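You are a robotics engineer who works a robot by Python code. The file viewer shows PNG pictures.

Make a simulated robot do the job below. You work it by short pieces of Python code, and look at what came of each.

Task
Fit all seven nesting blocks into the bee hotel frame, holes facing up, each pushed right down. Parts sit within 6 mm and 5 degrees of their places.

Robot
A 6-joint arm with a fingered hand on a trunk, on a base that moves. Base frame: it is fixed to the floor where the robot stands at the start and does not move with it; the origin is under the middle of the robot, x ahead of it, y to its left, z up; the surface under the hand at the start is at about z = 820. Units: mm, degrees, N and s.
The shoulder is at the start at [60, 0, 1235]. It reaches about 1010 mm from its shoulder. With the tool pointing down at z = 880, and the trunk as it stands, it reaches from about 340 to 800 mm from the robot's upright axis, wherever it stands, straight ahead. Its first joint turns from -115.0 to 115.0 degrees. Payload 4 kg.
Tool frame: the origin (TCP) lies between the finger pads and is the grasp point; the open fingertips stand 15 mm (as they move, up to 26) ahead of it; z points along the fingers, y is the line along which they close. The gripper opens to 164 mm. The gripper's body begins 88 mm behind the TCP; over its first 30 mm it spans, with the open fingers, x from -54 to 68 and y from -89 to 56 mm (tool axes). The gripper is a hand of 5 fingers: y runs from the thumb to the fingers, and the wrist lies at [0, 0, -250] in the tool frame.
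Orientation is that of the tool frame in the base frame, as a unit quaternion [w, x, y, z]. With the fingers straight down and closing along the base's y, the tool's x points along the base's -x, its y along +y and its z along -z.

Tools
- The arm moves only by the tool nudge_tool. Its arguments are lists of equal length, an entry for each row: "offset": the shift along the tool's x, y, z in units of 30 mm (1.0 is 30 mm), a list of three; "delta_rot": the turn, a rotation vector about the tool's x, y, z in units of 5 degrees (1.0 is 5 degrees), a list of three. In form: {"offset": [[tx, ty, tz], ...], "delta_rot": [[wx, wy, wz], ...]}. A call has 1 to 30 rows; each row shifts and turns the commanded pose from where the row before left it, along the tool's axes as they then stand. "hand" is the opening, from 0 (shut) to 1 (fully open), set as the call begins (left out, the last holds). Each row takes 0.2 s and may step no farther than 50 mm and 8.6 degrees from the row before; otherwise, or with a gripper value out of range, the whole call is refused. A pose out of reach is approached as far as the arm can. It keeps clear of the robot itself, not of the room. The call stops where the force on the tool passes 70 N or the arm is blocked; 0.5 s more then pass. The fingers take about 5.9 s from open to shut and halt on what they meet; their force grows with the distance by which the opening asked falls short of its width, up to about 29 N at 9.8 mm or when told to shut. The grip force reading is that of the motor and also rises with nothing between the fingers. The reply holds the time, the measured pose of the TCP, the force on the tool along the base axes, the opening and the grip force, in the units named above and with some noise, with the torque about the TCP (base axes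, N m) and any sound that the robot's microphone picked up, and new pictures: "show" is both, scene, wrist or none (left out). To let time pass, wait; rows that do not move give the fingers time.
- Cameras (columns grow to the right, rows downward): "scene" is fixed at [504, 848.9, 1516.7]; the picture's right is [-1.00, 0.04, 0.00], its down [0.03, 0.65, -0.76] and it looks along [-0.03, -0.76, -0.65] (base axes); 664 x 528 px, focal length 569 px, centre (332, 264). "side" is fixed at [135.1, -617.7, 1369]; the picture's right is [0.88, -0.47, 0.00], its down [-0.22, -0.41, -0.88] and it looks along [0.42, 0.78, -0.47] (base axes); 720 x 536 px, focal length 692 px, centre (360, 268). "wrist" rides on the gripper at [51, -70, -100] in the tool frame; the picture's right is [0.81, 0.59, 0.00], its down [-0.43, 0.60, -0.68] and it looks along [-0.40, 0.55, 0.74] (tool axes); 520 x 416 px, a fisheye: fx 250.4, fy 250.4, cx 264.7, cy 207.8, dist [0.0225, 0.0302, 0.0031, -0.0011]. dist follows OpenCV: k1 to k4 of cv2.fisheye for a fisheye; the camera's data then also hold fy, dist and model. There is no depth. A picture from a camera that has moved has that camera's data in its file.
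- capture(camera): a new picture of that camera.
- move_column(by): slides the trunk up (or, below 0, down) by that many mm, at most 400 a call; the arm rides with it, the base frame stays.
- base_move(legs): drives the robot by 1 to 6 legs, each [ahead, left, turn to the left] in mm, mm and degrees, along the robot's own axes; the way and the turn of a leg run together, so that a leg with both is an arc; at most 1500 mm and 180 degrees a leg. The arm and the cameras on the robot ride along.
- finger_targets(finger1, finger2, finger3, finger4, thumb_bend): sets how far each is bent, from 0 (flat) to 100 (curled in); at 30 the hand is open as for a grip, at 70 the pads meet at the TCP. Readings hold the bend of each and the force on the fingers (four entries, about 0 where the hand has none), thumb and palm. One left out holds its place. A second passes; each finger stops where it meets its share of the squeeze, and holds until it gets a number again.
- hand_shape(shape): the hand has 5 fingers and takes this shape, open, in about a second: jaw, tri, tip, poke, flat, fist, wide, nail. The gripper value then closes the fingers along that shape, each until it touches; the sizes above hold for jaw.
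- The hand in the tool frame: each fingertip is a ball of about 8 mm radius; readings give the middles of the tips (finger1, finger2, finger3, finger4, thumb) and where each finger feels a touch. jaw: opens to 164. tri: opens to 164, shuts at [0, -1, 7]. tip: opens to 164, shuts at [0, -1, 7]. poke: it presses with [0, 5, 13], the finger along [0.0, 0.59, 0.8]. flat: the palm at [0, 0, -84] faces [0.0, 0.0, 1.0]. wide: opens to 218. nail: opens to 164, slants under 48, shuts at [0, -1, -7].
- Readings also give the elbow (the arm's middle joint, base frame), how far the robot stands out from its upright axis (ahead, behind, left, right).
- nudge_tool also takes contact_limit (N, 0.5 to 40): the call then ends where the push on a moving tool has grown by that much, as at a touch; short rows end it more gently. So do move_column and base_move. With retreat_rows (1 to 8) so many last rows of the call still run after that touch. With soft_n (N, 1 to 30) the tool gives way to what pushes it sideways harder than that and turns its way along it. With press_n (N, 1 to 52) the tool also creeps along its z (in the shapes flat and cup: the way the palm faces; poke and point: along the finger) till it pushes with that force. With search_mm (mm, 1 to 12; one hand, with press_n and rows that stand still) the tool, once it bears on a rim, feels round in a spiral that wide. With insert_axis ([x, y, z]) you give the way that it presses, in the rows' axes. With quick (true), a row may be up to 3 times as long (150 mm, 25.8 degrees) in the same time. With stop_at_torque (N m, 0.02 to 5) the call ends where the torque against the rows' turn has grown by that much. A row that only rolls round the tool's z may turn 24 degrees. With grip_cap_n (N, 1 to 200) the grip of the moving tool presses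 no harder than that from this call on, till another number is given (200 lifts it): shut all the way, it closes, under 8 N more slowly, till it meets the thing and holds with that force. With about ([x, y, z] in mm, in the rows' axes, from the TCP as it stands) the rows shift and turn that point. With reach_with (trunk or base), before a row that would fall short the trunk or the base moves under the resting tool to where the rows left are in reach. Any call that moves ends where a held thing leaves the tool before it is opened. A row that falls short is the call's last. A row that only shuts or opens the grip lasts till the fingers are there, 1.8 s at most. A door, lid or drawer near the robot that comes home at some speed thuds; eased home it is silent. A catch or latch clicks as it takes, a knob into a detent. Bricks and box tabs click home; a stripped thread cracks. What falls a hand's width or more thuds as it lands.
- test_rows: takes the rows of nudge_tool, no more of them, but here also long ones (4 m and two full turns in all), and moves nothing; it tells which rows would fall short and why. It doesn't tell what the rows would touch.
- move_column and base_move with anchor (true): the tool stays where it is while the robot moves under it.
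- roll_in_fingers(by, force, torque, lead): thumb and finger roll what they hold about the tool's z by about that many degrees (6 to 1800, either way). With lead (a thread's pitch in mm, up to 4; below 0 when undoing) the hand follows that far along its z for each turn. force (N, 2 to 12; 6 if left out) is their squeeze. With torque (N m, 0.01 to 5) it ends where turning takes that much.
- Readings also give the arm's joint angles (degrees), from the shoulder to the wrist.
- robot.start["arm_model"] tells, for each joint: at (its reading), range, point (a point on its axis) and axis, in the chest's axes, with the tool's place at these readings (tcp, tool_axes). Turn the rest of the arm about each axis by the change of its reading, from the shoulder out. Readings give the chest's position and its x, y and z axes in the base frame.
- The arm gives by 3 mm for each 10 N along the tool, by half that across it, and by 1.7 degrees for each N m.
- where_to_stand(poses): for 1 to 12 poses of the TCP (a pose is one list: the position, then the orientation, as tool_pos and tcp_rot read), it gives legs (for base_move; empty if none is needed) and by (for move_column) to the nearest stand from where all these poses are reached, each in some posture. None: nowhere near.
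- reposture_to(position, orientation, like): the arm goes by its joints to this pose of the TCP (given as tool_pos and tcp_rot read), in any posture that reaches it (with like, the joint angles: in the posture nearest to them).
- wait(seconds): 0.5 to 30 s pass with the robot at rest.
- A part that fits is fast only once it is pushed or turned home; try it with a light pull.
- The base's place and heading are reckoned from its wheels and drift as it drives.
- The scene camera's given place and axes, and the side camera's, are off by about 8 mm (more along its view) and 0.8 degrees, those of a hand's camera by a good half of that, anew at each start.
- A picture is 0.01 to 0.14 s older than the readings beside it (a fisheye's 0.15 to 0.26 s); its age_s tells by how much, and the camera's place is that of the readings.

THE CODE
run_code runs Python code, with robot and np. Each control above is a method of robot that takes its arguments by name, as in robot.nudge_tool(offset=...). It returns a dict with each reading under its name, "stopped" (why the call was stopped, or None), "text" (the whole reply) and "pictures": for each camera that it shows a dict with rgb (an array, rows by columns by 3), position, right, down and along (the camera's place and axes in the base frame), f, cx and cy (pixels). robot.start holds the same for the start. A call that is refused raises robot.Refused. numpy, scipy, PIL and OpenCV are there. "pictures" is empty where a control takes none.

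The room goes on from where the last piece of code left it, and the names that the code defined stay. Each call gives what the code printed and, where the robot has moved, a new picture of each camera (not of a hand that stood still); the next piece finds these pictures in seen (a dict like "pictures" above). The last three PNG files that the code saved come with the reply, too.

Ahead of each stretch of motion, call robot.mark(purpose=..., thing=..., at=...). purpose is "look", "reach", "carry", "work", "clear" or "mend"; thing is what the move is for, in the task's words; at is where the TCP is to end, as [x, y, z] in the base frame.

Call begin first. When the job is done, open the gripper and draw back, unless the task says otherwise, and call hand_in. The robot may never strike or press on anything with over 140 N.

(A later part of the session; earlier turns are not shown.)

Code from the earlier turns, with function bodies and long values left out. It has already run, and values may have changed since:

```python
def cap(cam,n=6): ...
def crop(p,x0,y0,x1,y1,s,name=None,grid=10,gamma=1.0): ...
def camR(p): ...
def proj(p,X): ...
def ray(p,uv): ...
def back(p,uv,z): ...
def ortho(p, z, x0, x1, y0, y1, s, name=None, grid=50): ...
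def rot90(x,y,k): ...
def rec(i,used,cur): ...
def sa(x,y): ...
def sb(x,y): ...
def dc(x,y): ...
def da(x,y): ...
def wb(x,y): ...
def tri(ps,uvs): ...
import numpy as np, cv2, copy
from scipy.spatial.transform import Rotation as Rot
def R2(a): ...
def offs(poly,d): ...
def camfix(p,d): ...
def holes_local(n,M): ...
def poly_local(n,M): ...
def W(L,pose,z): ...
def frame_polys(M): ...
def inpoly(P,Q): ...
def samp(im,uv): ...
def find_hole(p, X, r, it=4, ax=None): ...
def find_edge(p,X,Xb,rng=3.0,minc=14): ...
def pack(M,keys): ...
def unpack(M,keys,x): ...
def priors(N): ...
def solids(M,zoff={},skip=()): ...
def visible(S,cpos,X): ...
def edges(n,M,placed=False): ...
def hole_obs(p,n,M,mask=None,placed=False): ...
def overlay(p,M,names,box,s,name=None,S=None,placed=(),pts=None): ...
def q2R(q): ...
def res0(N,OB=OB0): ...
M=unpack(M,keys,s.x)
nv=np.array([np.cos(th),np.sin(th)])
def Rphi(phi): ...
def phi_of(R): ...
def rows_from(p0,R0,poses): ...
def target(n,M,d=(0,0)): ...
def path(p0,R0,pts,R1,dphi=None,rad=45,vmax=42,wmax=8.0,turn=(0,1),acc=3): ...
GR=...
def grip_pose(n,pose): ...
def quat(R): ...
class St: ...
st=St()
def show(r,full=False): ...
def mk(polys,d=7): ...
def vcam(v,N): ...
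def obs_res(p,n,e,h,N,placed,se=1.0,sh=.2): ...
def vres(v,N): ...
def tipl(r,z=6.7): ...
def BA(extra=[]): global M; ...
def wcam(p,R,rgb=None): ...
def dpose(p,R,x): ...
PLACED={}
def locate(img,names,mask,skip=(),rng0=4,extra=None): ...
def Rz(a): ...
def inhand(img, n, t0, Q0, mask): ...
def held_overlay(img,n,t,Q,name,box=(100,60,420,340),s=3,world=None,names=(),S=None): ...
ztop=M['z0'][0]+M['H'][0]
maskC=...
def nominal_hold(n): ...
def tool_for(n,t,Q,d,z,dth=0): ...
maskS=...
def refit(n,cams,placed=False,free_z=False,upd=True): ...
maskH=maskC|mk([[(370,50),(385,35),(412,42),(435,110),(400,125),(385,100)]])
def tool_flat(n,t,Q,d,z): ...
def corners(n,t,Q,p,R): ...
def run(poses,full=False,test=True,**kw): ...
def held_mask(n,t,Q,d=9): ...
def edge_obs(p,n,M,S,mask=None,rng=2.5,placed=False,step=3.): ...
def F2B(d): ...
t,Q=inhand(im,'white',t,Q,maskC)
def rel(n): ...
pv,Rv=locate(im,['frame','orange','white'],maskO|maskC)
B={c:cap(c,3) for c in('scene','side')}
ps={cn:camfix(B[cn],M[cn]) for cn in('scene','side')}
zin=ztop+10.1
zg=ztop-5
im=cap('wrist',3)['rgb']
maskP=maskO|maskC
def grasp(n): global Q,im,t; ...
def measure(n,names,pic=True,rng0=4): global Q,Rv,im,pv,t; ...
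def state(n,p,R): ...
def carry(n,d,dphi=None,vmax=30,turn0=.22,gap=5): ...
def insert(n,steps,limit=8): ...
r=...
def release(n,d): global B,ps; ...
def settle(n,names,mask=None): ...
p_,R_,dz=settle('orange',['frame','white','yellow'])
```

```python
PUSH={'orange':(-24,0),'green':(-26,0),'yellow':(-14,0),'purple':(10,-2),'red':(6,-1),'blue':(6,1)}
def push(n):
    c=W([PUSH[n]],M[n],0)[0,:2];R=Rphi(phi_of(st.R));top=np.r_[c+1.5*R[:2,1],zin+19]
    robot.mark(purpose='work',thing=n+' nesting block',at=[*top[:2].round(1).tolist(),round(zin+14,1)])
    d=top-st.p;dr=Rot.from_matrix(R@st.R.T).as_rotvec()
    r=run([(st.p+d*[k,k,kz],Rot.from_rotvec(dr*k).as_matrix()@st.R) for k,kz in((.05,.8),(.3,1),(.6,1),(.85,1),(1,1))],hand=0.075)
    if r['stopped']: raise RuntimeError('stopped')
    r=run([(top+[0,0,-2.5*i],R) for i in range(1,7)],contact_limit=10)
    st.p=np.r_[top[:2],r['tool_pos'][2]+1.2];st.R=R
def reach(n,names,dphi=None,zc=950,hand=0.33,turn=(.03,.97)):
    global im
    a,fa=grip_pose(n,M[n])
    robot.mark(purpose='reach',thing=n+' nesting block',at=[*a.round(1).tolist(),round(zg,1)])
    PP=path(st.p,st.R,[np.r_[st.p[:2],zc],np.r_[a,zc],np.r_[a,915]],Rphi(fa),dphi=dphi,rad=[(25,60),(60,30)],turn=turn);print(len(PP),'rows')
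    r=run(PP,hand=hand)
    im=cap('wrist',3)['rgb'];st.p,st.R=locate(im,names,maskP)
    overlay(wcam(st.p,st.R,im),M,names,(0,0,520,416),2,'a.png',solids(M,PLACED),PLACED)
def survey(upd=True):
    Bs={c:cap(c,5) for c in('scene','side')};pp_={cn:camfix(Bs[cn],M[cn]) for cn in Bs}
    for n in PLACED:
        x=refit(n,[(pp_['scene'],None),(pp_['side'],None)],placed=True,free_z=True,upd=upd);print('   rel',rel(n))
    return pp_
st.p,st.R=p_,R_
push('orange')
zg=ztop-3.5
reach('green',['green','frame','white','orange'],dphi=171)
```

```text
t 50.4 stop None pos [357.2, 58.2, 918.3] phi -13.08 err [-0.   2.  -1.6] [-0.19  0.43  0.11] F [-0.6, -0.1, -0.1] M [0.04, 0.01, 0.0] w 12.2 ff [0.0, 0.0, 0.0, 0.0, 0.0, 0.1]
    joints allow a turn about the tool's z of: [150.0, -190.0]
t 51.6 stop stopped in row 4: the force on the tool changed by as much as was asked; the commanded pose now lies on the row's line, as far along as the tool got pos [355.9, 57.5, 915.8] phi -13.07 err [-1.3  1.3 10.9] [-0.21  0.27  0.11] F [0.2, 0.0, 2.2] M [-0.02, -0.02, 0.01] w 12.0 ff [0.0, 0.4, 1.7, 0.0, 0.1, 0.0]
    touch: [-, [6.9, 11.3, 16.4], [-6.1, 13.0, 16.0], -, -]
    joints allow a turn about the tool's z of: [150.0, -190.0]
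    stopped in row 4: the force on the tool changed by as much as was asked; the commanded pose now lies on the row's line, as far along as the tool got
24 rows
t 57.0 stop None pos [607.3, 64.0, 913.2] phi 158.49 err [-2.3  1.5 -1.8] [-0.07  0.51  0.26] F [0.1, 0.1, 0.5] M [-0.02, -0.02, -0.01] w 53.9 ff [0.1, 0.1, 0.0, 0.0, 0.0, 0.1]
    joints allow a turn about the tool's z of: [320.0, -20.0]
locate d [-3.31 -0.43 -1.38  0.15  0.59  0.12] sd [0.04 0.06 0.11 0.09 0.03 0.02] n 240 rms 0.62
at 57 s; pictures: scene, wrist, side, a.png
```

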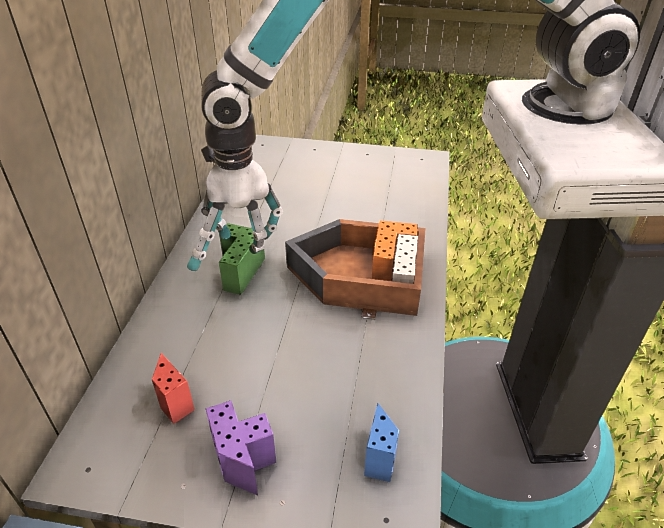

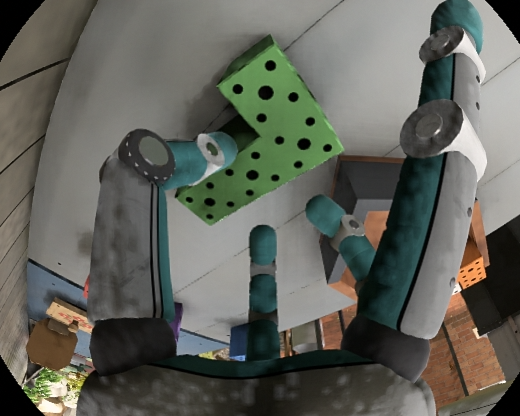

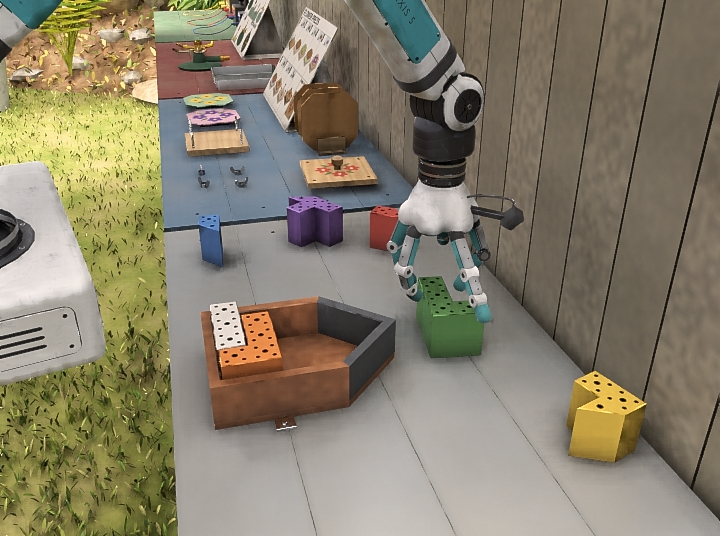

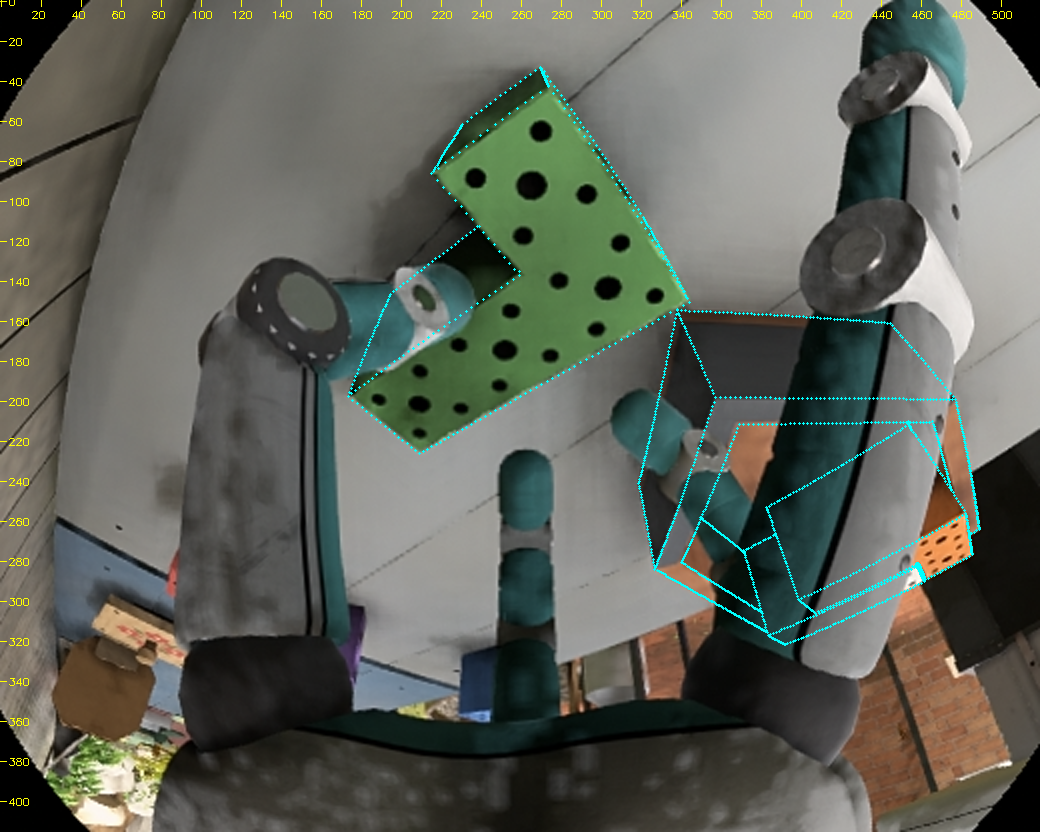

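```python
survey()
grasp('green')
```

```text
white holes [15, 15] pose [ 3.2917e+02  1.1163e+02  7.7150e+01 -1.0000e-02] moved [ 0.03 -0.03  0.09] rms 0.27
   rel [-0.22 -0.82  0.02]
orange holes [20, 20] pose [ 3.4976e+02  3.3270e+01 -1.0258e+02  1.0000e-02] moved [-0.47  0.09  0.74] rms 0.29
   rel [0.21 1.02 0.29]
t 58.0 stop None pos [610.4, 64.7, 886.8] phi 158.40 err [ 0.8  2.2 -0.5] [-0.22 -0.29  0.17] F [-0.8, 0.6, 0.3] M [0.02, -0.01, 0.02] w 53.9 ff [0.0, 0.0, 0.1, 0.0, 0.0, 0.0]
    joints allow a turn about the tool's z of: [320.0, -20.0]
t 60.4 stop None pos [610.3, 64.9, 886.6] phi 158.40 err [ 0.7  2.4 -0.7] [-0.22 -0.29  0.17] F [-0.1, 0.0, 0.2] M [0.04, -0.01, 0.01] w 36.7 ff [0.0, 14.5, 14.7, 0.0, 29.3, 0.0]
    mean force: [-0.22, 0.17, -0.03]
    touch: [-, [11.7, 14.3, 5.6], [-11.7, 14.7, 4.6], -, [0.7, -20.5, 6.6]]
    joints allow a turn about the tool's z of: [320.0, -20.0]
inhand green 19 holes rms px 0.07 d [ 0.2   0.05 -1.09 -0.89 -0.42 -0.01] sd [0.03 0.05 0.09 0.13 0.06 0.03] t [34.2  -2.65 -4.59] tilt [ 0.42 -0.89]
at 60 s; pictures: scene, wrist, side, a.png
```

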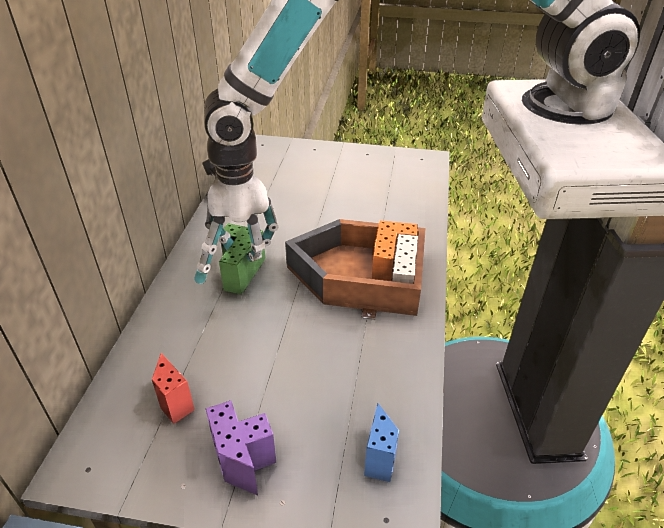

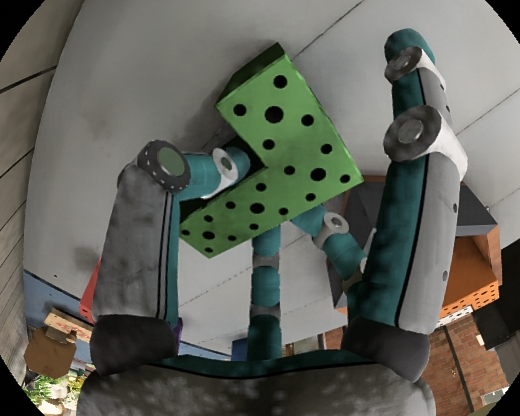

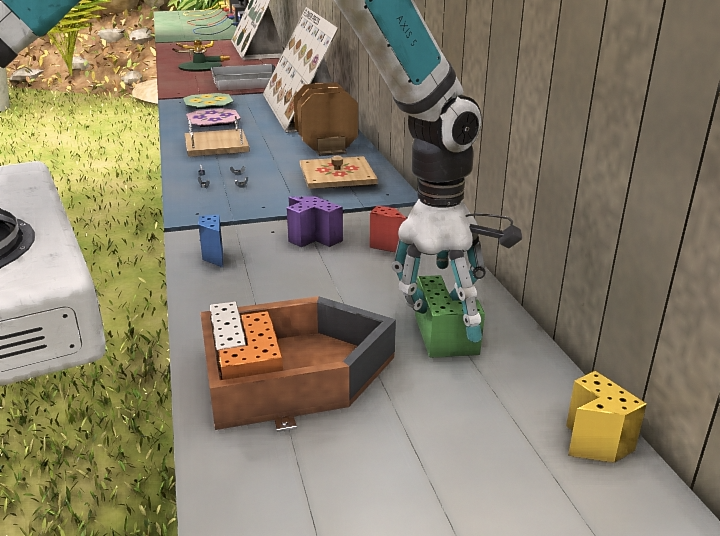

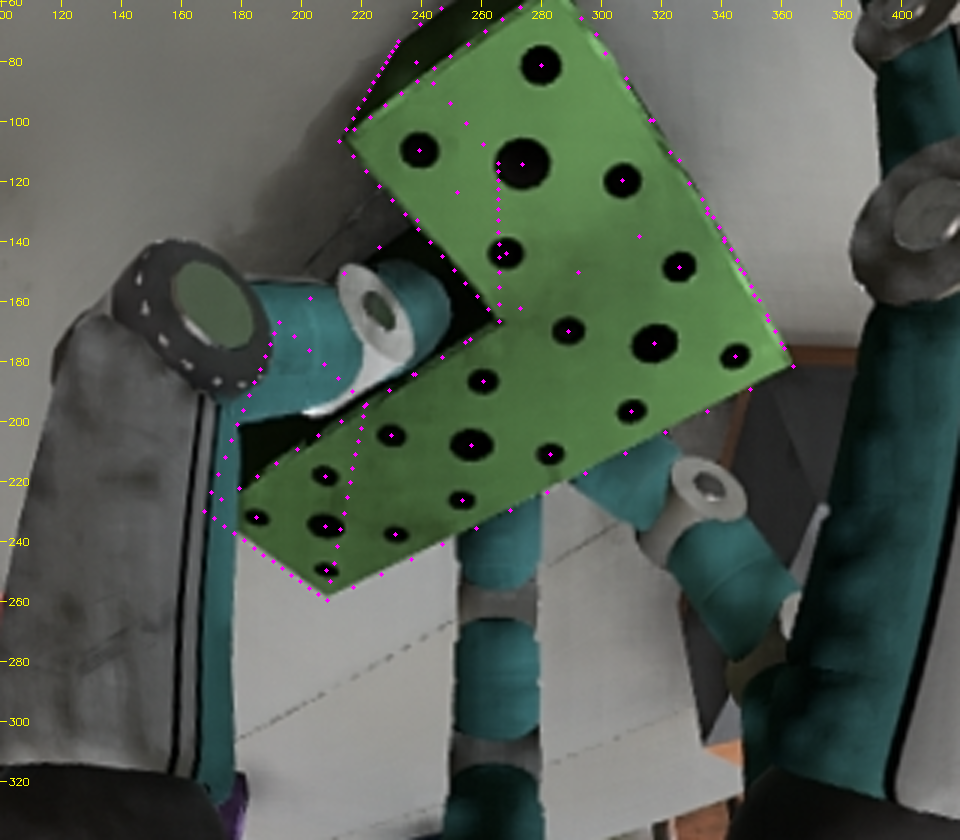

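```python
r=carry('green',(-.5,4.5),dphi=-171,turn0=.17)
if not r['stopped']: measure('green',['frame','white','orange','yellow'])
```

```text
26 rows
t 66.1 stop None pos [409.5, 98.6, 969.6] phi -12.82 err [2.6 2.9 0.5] [-0.05 -0.18  0.05] F [0.1, -0.1, -3.3] M [-0.01, 0.03, 0.0] w 36.7 ff [0.0, 16.5, 16.6, 0.1, 33.1, 0.0]
    touch: [-, [12.7, 12.8, 5.0], [-12.7, 13.0, 4.3], -, [-0.2, -21.0, 5.8]]
    joints allow a turn about the tool's z of: [140.0, -200.0]
inhand green 19 holes rms px 0.06 d [ 0.06 -1.73  0.34 -0.61 -0.15 -0.06] sd [0.03 0.05 0.09 0.14 0.07 0.03] t [34.26 -4.38 -4.25] tilt [ 0.56 -1.5 ]
locate d [ 2.87  0.85  0.77 -0.08 -0.27  0.05] sd [0.16 0.17 0.26 0.14 0.12 0.04] n 91 rms 0.32
green top off [-2.03  5.32 73.43] bottom off [-1.84  6.38 73.43] yaw 0.11 lean [-0.16 -0.89]
at 66 s; pictures: scene, wrist, side, a.png
```

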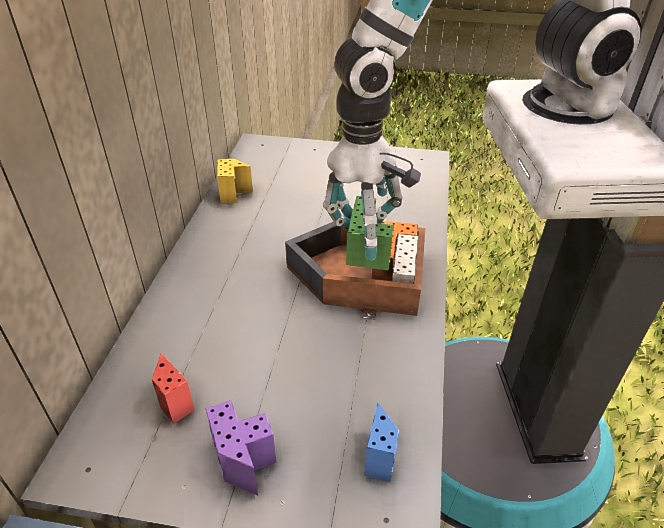

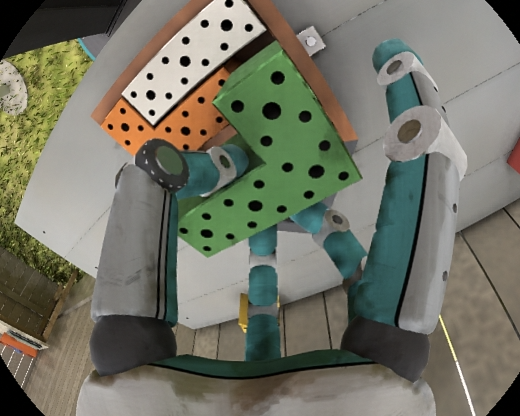

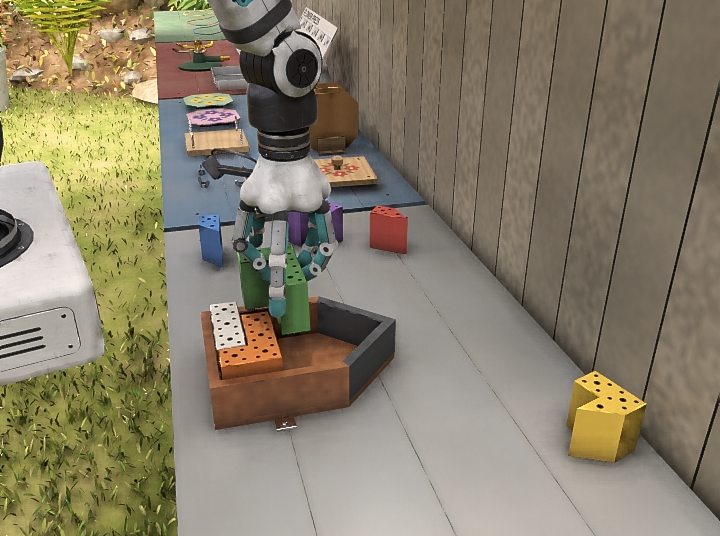

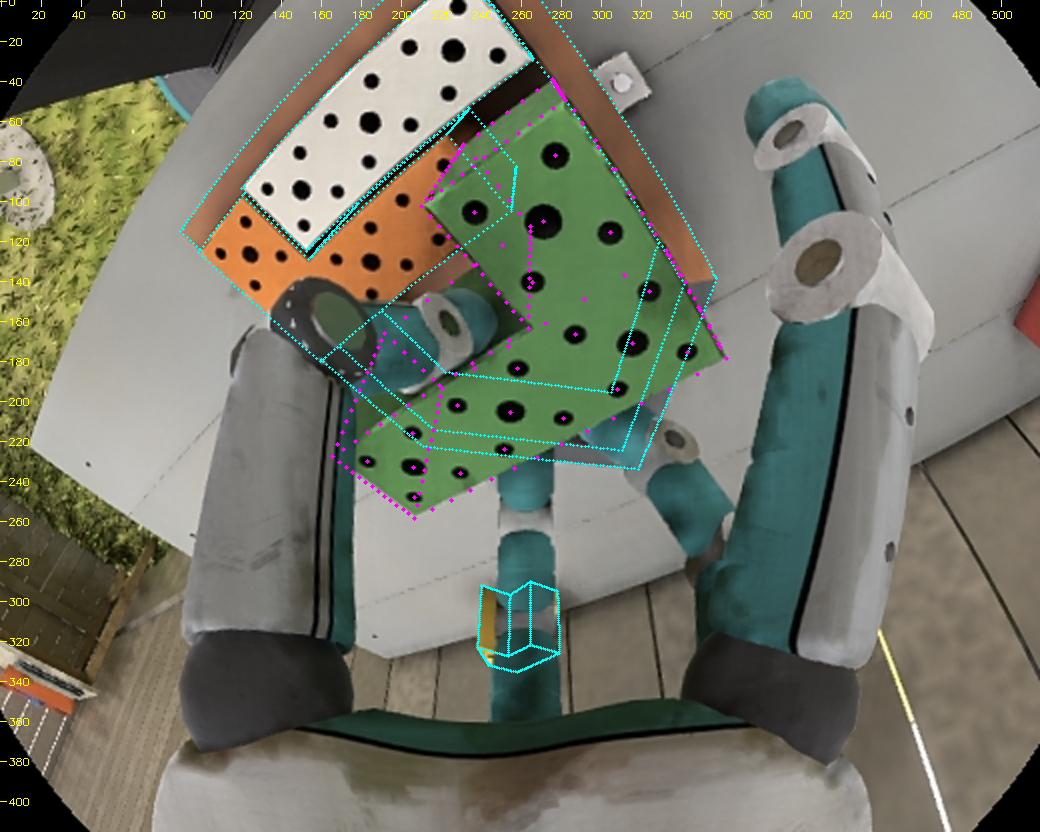

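```python
def hend(n,z=917.3): return z-tool_for(n,t,Q,(0,0),zin)[0][2]
h=hend('green');print(h)
r=insert('green',[(-1.3,5,69),(-1,4.5,63),(.2,4,57),(.2,3,51),(.2,1.5,45),(0,0,39),(0,-1.5,33),(0,-2.6,27),(0,-3.2,h)])
measure('green',['frame','white','yellow'])
```

```text
21.052883954379695
t 68.7 stop None pos [401.0, 97.9, 915.0] phi -12.74 err [ 0.2  1.4 -2.3] [ 0.16 -0.07  0.18] F [3.0, -0.3, -0.5] M [-0.03, -0.1, 0.01] w 36.3 ff [0.0, 17.4, 17.4, 0.0, 31.7, 0.0]
    touch: [-, [13.1, 13.1, 4.6], [-14.5, 13.3, 6.1], -, [-0.3, -22.4, 5.7]]
    joints allow a turn about the tool's z of: [140.0, -200.0]
inhand green 19 holes rms px 0.05 d [-0.12  0.24 -0.17  0.26  0.48  0.11] sd [0.03 0.05 0.09 0.13 0.06 0.03] t [34.14 -4.14 -4.41] tilt [ 0.09 -1.24]
locate d [ 0.83 -1.24  0.82 -0.02 -0.09  0.12] sd [0.05 0.08 0.18 0.12 0.09 0.05] n 79 rms 0.32
green top off [ 1.15 -1.95 22.03] bottom off [ 0.59 -2.15 22.03] yaw 0.00 lean [0.47 0.17]
at 69 s; pictures: scene, wrist, side, a.png
```

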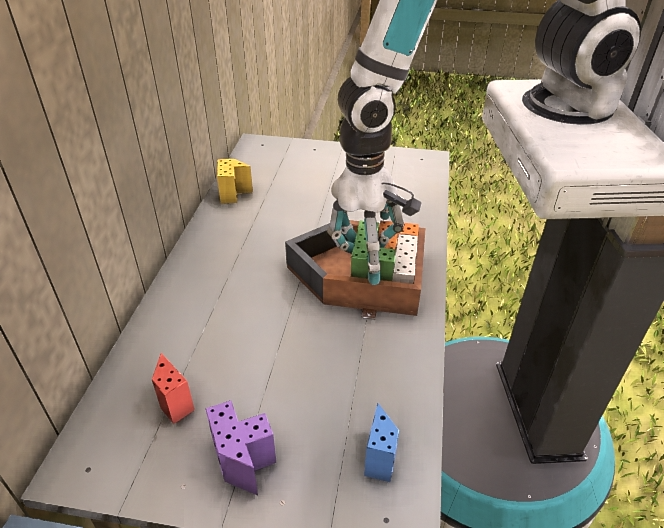

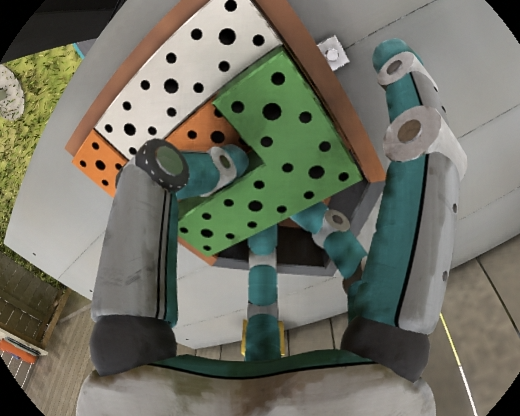

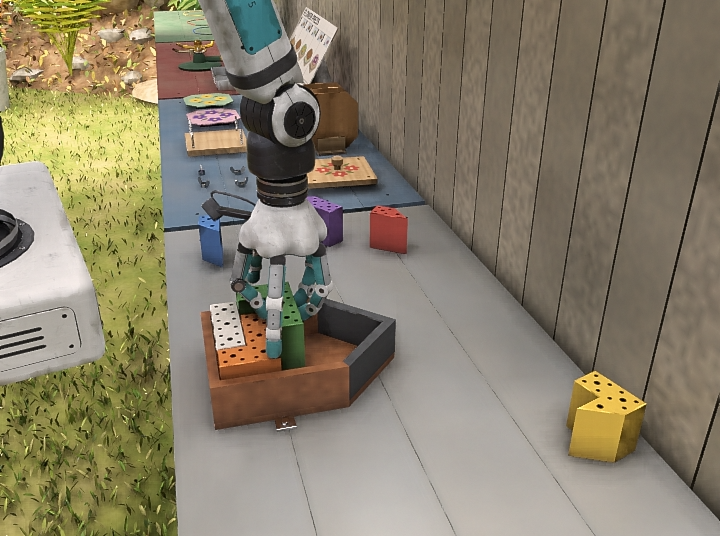

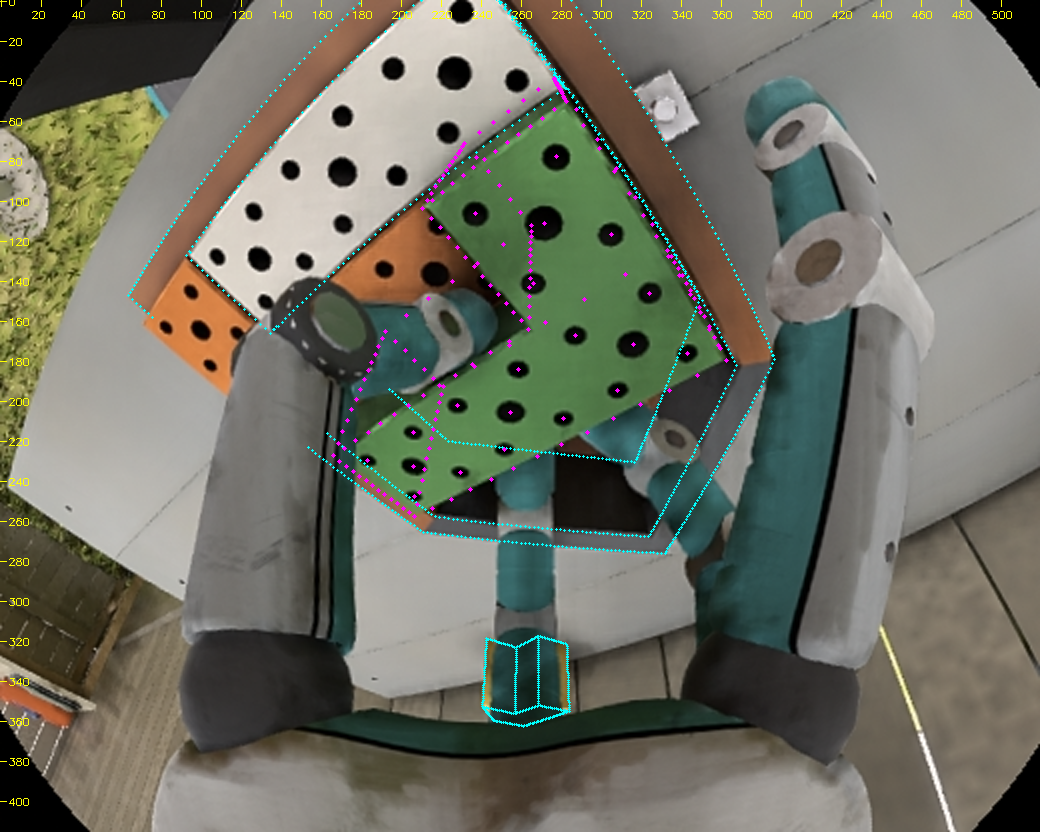

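```python
release('green',(-1.8,0,-.8))
p_,R_,dz=settle('green',['frame','white','yellow'])
```

```text
t 69.3 stop None pos [400.2, 97.9, 915.4] phi -12.66 err [-1.9  0.8 -1.9] [ 0.   -0.13  0.15] F [3.9, -2.9, -0.4] M [-0.06, -0.09, 0.0] w 36.5 ff [0.0, 17.7, 18.2, 0.0, 31.7, 0.0]
    touch: [-, [12.9, 13.9, 4.9], [-13.4, 13.3, 5.7], -, [0.1, -21.3, 6.6]]
    joints allow a turn about the tool's z of: [140.0, -200.0]
t 71.5 stop None pos [400.2, 97.8, 915.3] phi -12.90 err [-1.9  0.7 -2. ] [ 0.2   0.18 -0.1 ] F [0.3, 0.0, -0.5] M [0.0, 0.02, 0.01] w 44.3 ff [0.0, 0.0, 0.0, 0.1, 0.0, 0.0]
    mean force: [0.66, -0.18, -0.39]
    joints allow a turn about the tool's z of: [140.0, -200.0]
locate d [-0.25 -0.47 -0.81  0.22  0.04 -0.04] sd [0.05 0.09 0.14 0.11 0.08 0.05] n 104 rms 0.44
green holes [18] pose [ 4.0799e+02  1.2838e+02  7.6020e+01 -1.0000e-01] moved [ 0.53 -1.75 -1.11] rms 0.39
rel [ 1.59  0.91 -1.11] dz -0.1
at 71 s; pictures: scene, wrist, side, a.png
```

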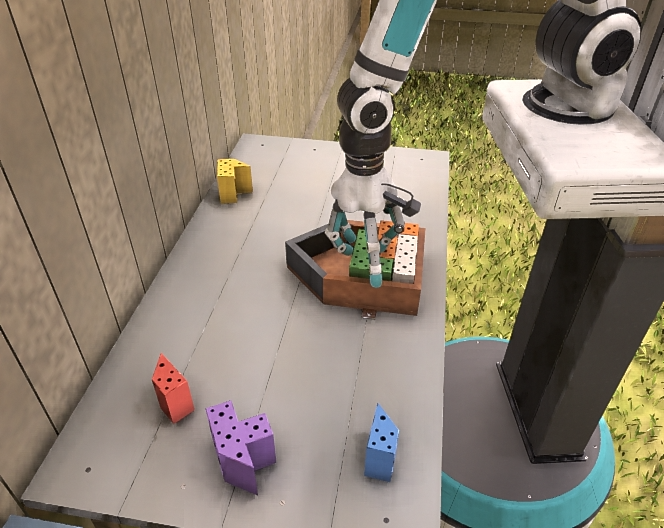

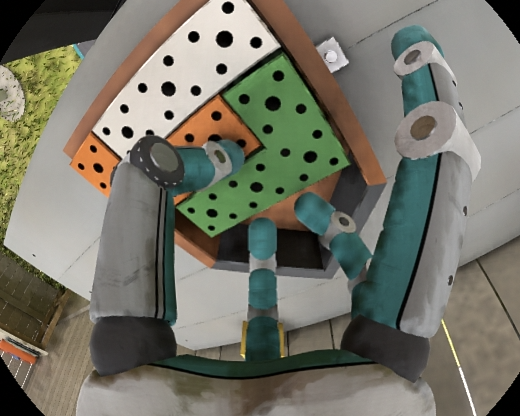

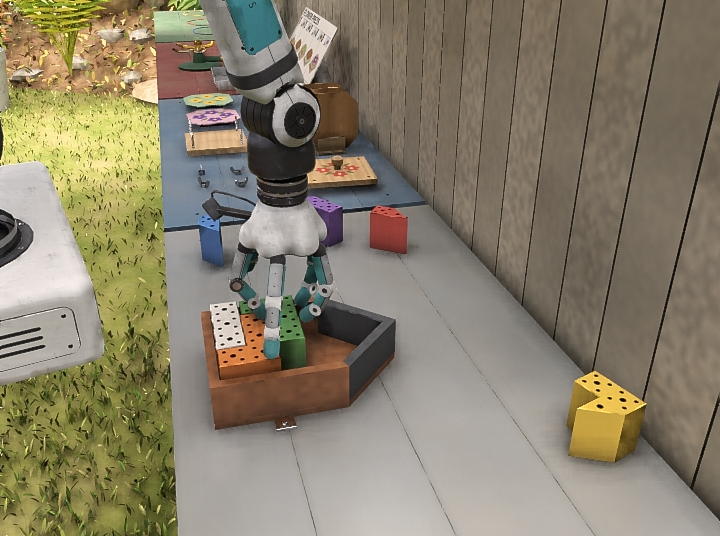

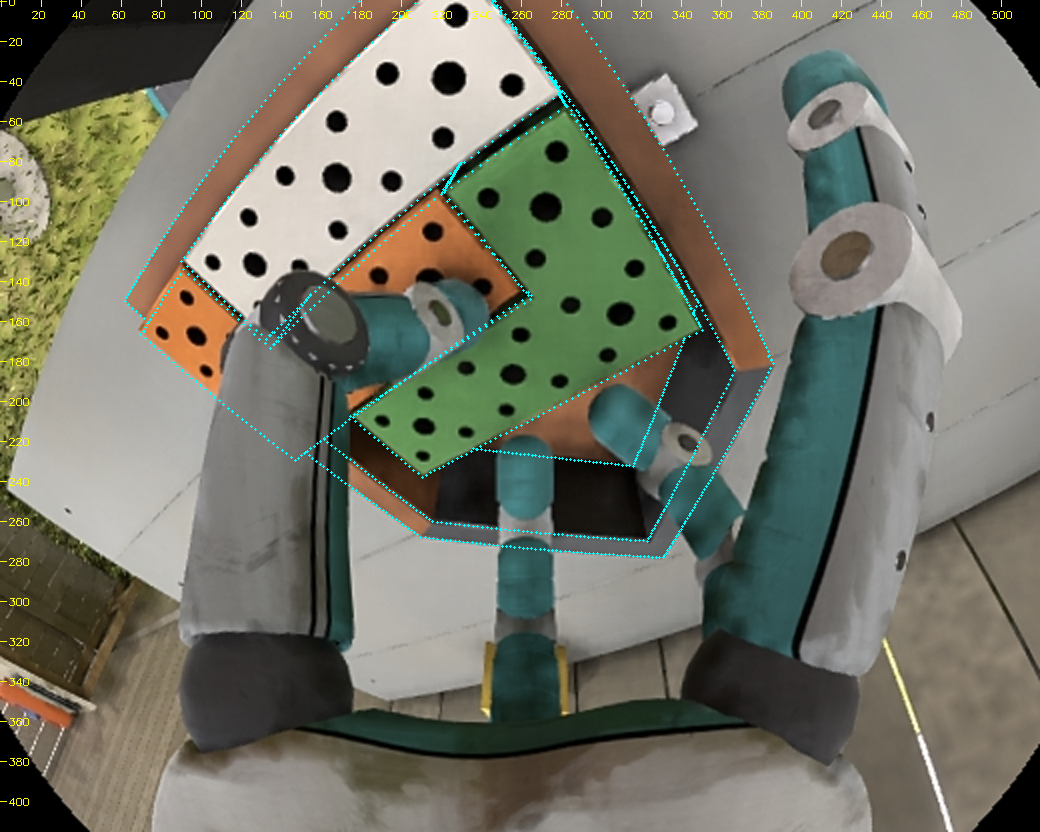

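```python
def push(n,drag=None):
    c=W([PUSH[n]],M[n],0)[0,:2];R=Rphi(phi_of(st.R));top=np.r_[c+1.5*R[:2,1],zin+19]
    if drag is not None: top=top-F2B(drag)*.3
    robot.mark(purpose='work',thing=n+' nesting block',at=[*top[:2].round(1).tolist(),round(zin+14,1)])
    d=top-st.p;dr=Rot.from_matrix(R@st.R.T).as_rotvec()
    r=run([(st.p+d*[k,k,kz],Rot.from_rotvec(dr*k).as_matrix()@st.R) for k,kz in((.05,.8),(.3,1),(.6,1),(.85,1),(1,1))],hand=0.075)
    if r['stopped']: raise RuntimeError('stopped')
    if drag is None:
        r=run([(top+[0,0,-2.5*i],R) for i in range(1,7)],contact_limit=10)
        st.p=np.r_[top[:2],r['tool_pos'][2]+1.2];st.R=R
    else:
        D=F2B(drag);r=run([(top+[0,0,-3.5],R),(top+[0,0,-6],R)]+[(top+[0,0,-6]+D*k,R) for k in(.35,.7,1)])
st.p,st.R=p_,R_
push('green',(-4.5,-4.5))
B={'wrist':cap('wrist',3)}
p_,R_,dz=settle('green',['frame','white','yellow'],maskS)
```

```text
t 73.0 stop None pos [403.6, 104.5, 917.3] phi -12.82 err [-0.6  3.3 -2.6] [-0.09 -0.07  0.02] F [1.1, 0.5, 0.6] M [0.02, 0.01, 0.0] w 13.7 ff [0.1, 0.0, 0.0, 0.1, 0.0, 0.0]
    joints allow a turn about the tool's z of: [140.0, -200.0]
t 74.5 stop None pos [401.1, 107.9, 915.1] phi -13.07 err [0.3 1.3 1.2] [-0.2  -0.3  -0.23] F [1.9, -4.1, 11.7] M [-0.1, -0.1, -0.04] w 11.7 ff [0.0, 1.4, 8.8, 0.0, 1.5, 0.1]
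    touch: [-, [10.9, 8.4, 16.4], [-7.8, 10.7, 16.3], -, [0.9, -13.5, 14.8]]
    joints allow a turn about the tool's z of: [140.0, -200.0]
locate d [ 0.7  -0.87  2.91 -0.25 -0.31 -0.21] sd [0.05 0.07 0.16 0.12 0.1  0.04] n 92 rms 0.43
green holes [9] pose [ 4.0793e+02  1.2850e+02  7.6160e+01 -1.7000e-01] moved [-0.06  0.12  0.14] rms 0.61
rel [ 1.48  0.83 -0.97] dz -0.17
at 74 s; pictures: scene, wrist, side, a.png
```

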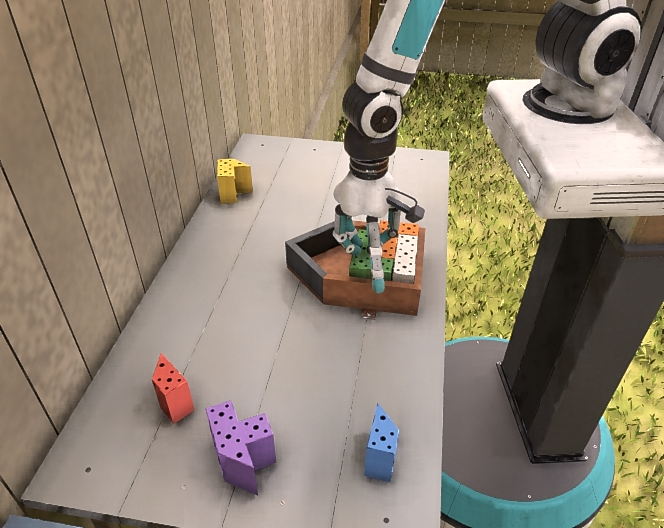

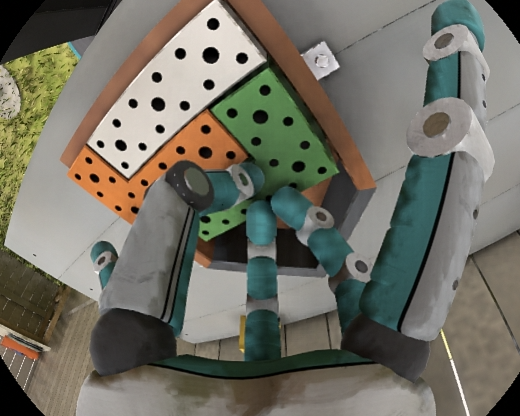

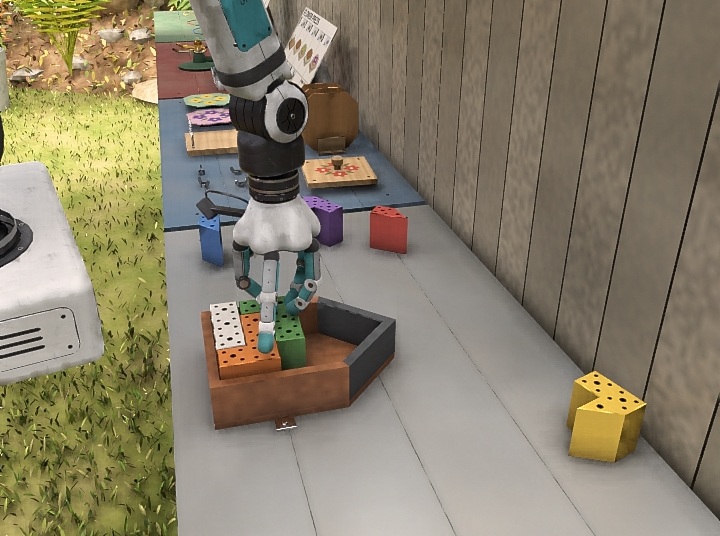

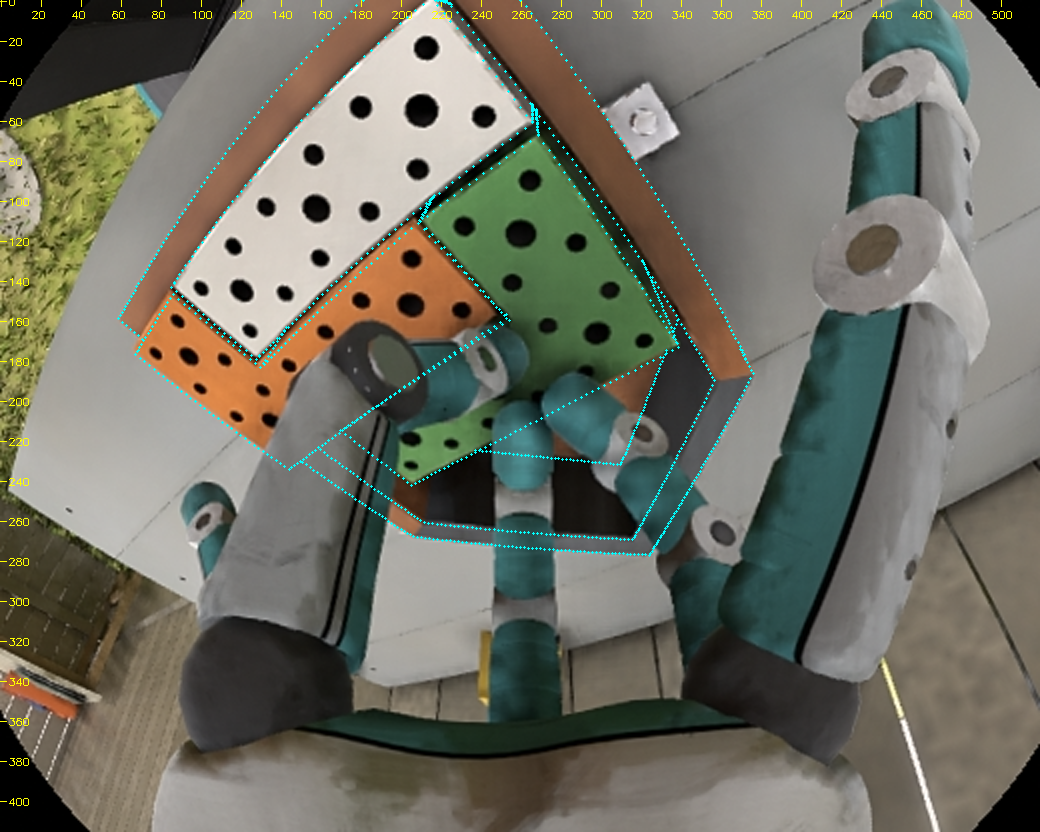

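```python
c=wcam(np.zeros(3),np.eye(3));d=ray(c,np.array([[148.,156.]]))[0];K=c['position']+d*(12-c['position'][0])/d[0];print('thumb knuckle',K)
a,fa=grip_pose('yellow',M['yellow']);room=786-nv@a-(abs(K[1])*np.cos(np.radians(18.7))+14);print('room',room)
if room>8:
    reach('yellow',['yellow'],hand=0.31)
    survey()
```

```text
thumb knuckle [ 12.         -63.87554443 -47.88228424]
room 21.76577725245457
13 rows
t 78.3 stop None pos [662.7, -184.1, 912.2] phi 3.89 err [-1.8  4.3 -2.8] [-0.32 -0.17 -0.46] F [0.0, -0.3, -0.2] M [-0.01, -0.02, -0.01] w 50.0 ff [0.0, 0.1, 0.0, 0.1, 0.1, 0.1]
    joints allow a turn about the tool's z of: [190.0, -150.0]
locate d [-3.22  4.74 -0.96 -0.31 -0.25 -0.37] sd [0.22 0.15 0.26 0.16 0.2  0.14] n 91 rms 1.05
white holes [15, 15] pose [ 3.292e+02  1.118e+02  7.712e+01 -2.000e-02] moved [ 0.03  0.16 -0.03] rms 0.24
   rel [-0.39 -0.83 -0.01]
orange holes [20, 20] pose [ 3.4790e+02  3.3580e+01 -1.0273e+02  2.0000e-02] moved [-1.86  0.31 -0.15] rms 0.27
   rel [ 0.32 -0.87  0.14]
green holes [20, 20] pose [ 4.0787e+02  1.2865e+02  7.6100e+01 -4.0000e-02] moved [-0.06  0.15 -0.05] rms 0.27
   rel [ 1.34  0.73 -1.03]
at 78 s; pictures: scene, wrist, side, a.png
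```

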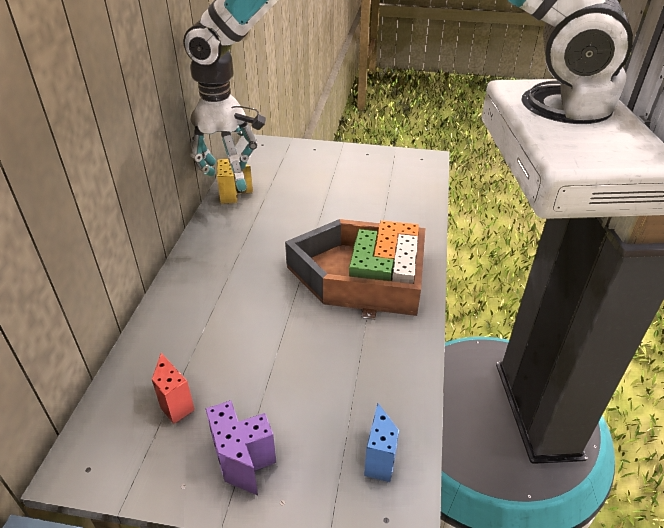

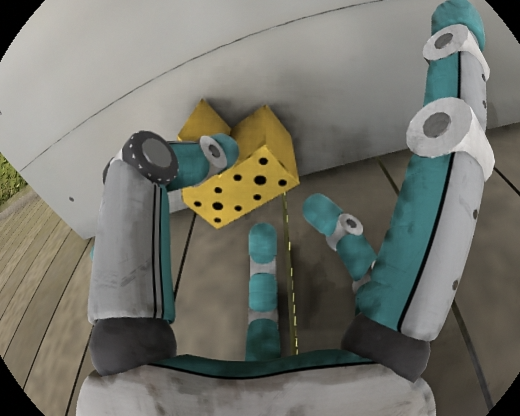

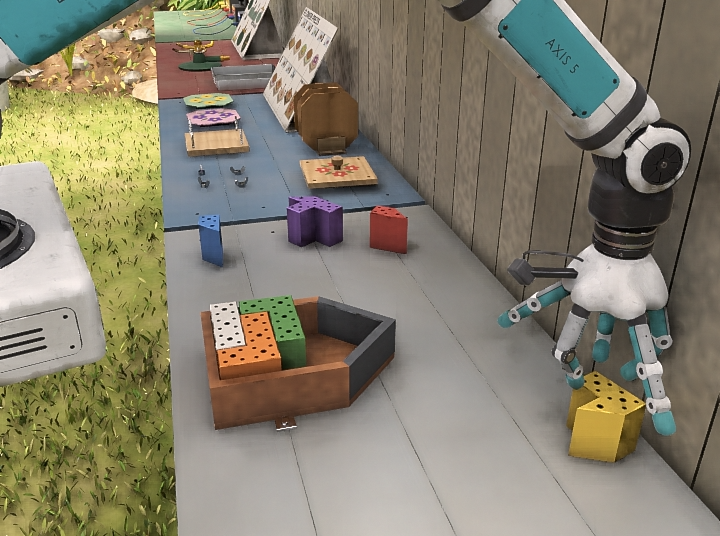

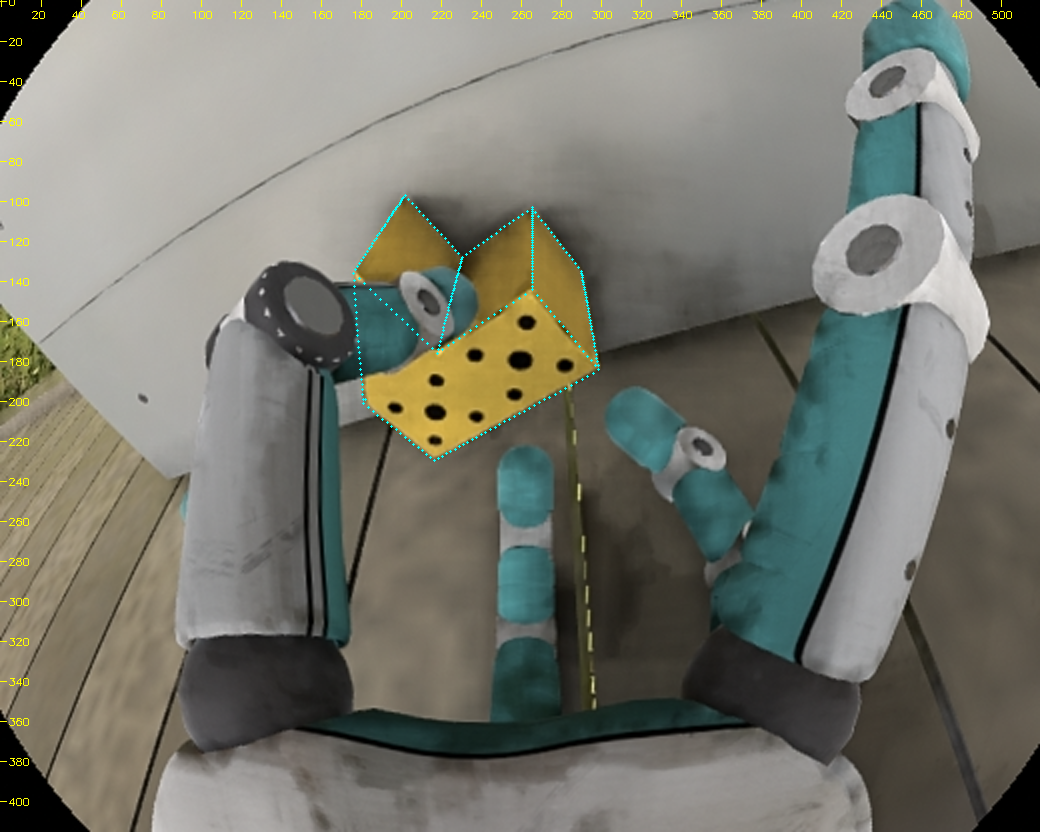

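```python
st.p,st.R=locate(im,['yellow'],maskP,rng0=2.5)
GR['yellow']=((-31,0),90)
grasp('yellow')
```

```text
locate d [-0.21  0.25  0.21 -0.15 -0.14 -0.09] sd [0.19 0.15 0.25 0.14 0.17 0.15] n 126 rms 0.61
t 79.4 stop None pos [662.7, -192.8, 887.4] phi 4.62 err [-1.9 -2.4  0.1] [ 0.01 -0.32  0.27] F [-6.3, 1.6, 3.4] M [-0.18, -0.47, -0.07] w 48.9 ff [0.1, 0.0, 7.7, 0.0, 0.0, 0.0]
    touch: [-, -, [-38.1, 56.4, -40.5], -, -]
    joints allow a turn about the tool's z of: [190.0, -150.0]
Traceback (most recent call last):
  File "code40", line 4, in <module>
    grasp('yellow')
    ~~~~~^^^^^^^^^^
  File "code29", line 12, in grasp
    if r['stopped'] or max(r['finger forces'])>1.5: raise RuntimeError('touch on the way down')
                                                    ^^^^^^^^^^^^^^^^^^^^^^^^^^^^^^^^^^^^^^^^^^^
RuntimeError: touch on the way down
at 79 s; pictures: scene, wrist, side
```

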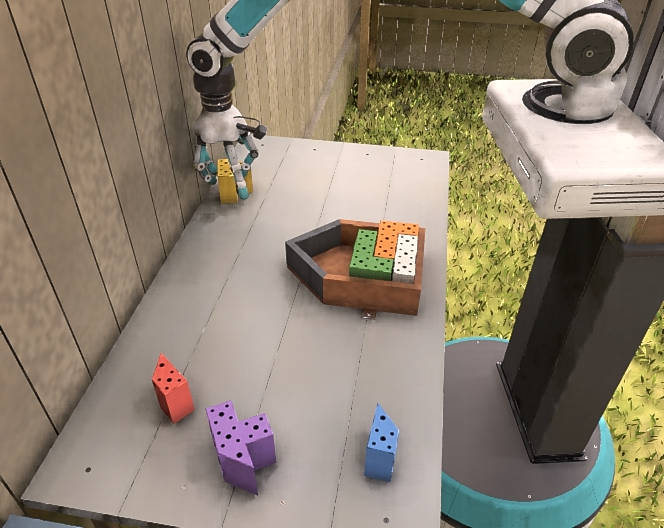

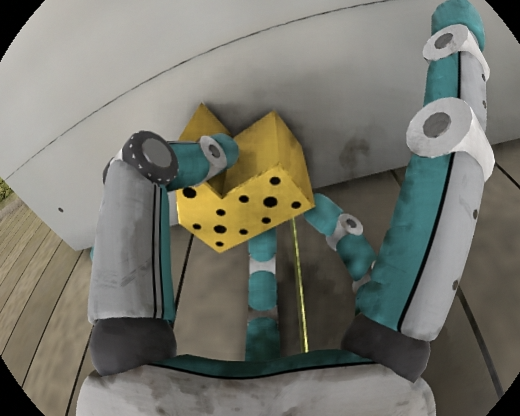

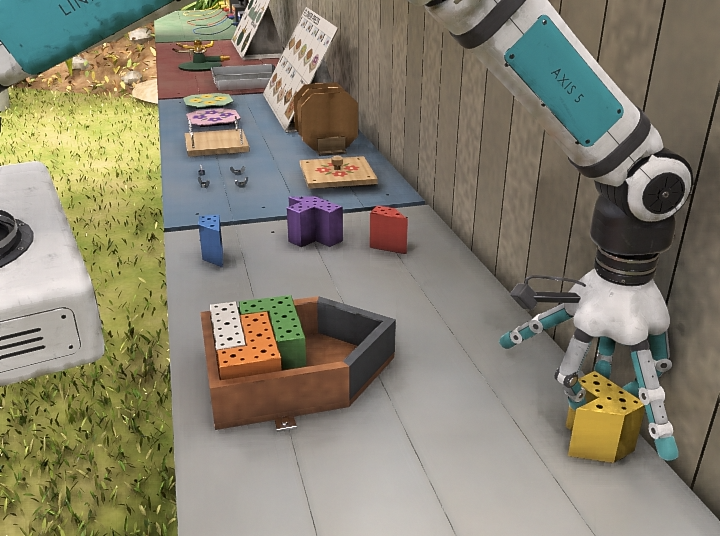

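```python
im=cap('wrist',3)['rgb'];pv,Rv=locate(im,['yellow'],maskP)
print(Rv.T@(np.r_[M['yellow'][:2],ztop]-pv),st.last['fingertips'])
print('fence d',nv@(pv+Rv@[-38.1,56.4,-40.5])[:2])
for n in('purple','red','blue'):
    a,fa=grip_pose(n,M[n]);print(n,'room to fence',754-nv@a)
```

```text
locate d [-2.58 -0.46  1.58 -0.22 -0.32  0.08] sd [0.13 0.09 0.16 0.11 0.14 0.12] n 142 rms 0.73
[-30.74081715  -0.13124886  -1.79610701] [[113.0, -37.1, -10.5], [18.9, 27.2, 6.3], [-18.4, 25.4, 7.2], [-111.7, -37.7, -10.1], [-0.3, -34.0, 7.3]]
fence d 752.8118606381896
purple room to fence 244.19927411817707
red room to fence 153.2255718462594
blue room to fence 452.47727927566183
at 79 s; pictures: none, as the robot has not moved
```

```python
p1=st.p+np.r_[-1.0*nv,-1.8]
r=run([(p1,st.R)]+[(p1,st.R)]*6,hand=0.0)
im=cap('wrist',3)['rgb'];t,Q=inhand(im,'yellow',*nominal_hold('yellow'),maskC)
held_overlay(im,'yellow',t,Q,'a.png');
```

```text
t 81.3 stop None pos [663.4, -192.8, 885.1] phi 4.78 err [-0.3 -2.6 -0.4] [0.15 0.33 0.44] F [0.4, 0.3, 1.1] M [-0.01, 0.0, -0.01] w 36.8 ff [0.0, 9.9, 10.6, 0.1, 20.2, 0.1]
    mean force: [-0.39, -0.04, 0.11]
    touch: [-, [12.0, 14.7, 4.5], [-12.1, 14.3, 5.9], -, [-0.2, -20.1, 5.4]]
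    joints allow a turn about the tool's z of: [190.0, -150.0]
inhand yellow 9 holes rms px 0.08 d [ 0.84 -1.22  0.25 -1.1   0.92  0.16] sd [0.12 0.12 0.15 0.29 0.19 0.11] t [-30.45  -2.97  -5.05] tilt [-0.92 -1.1 ]
at 81 s; pictures: scene, wrist, side, a.png
```

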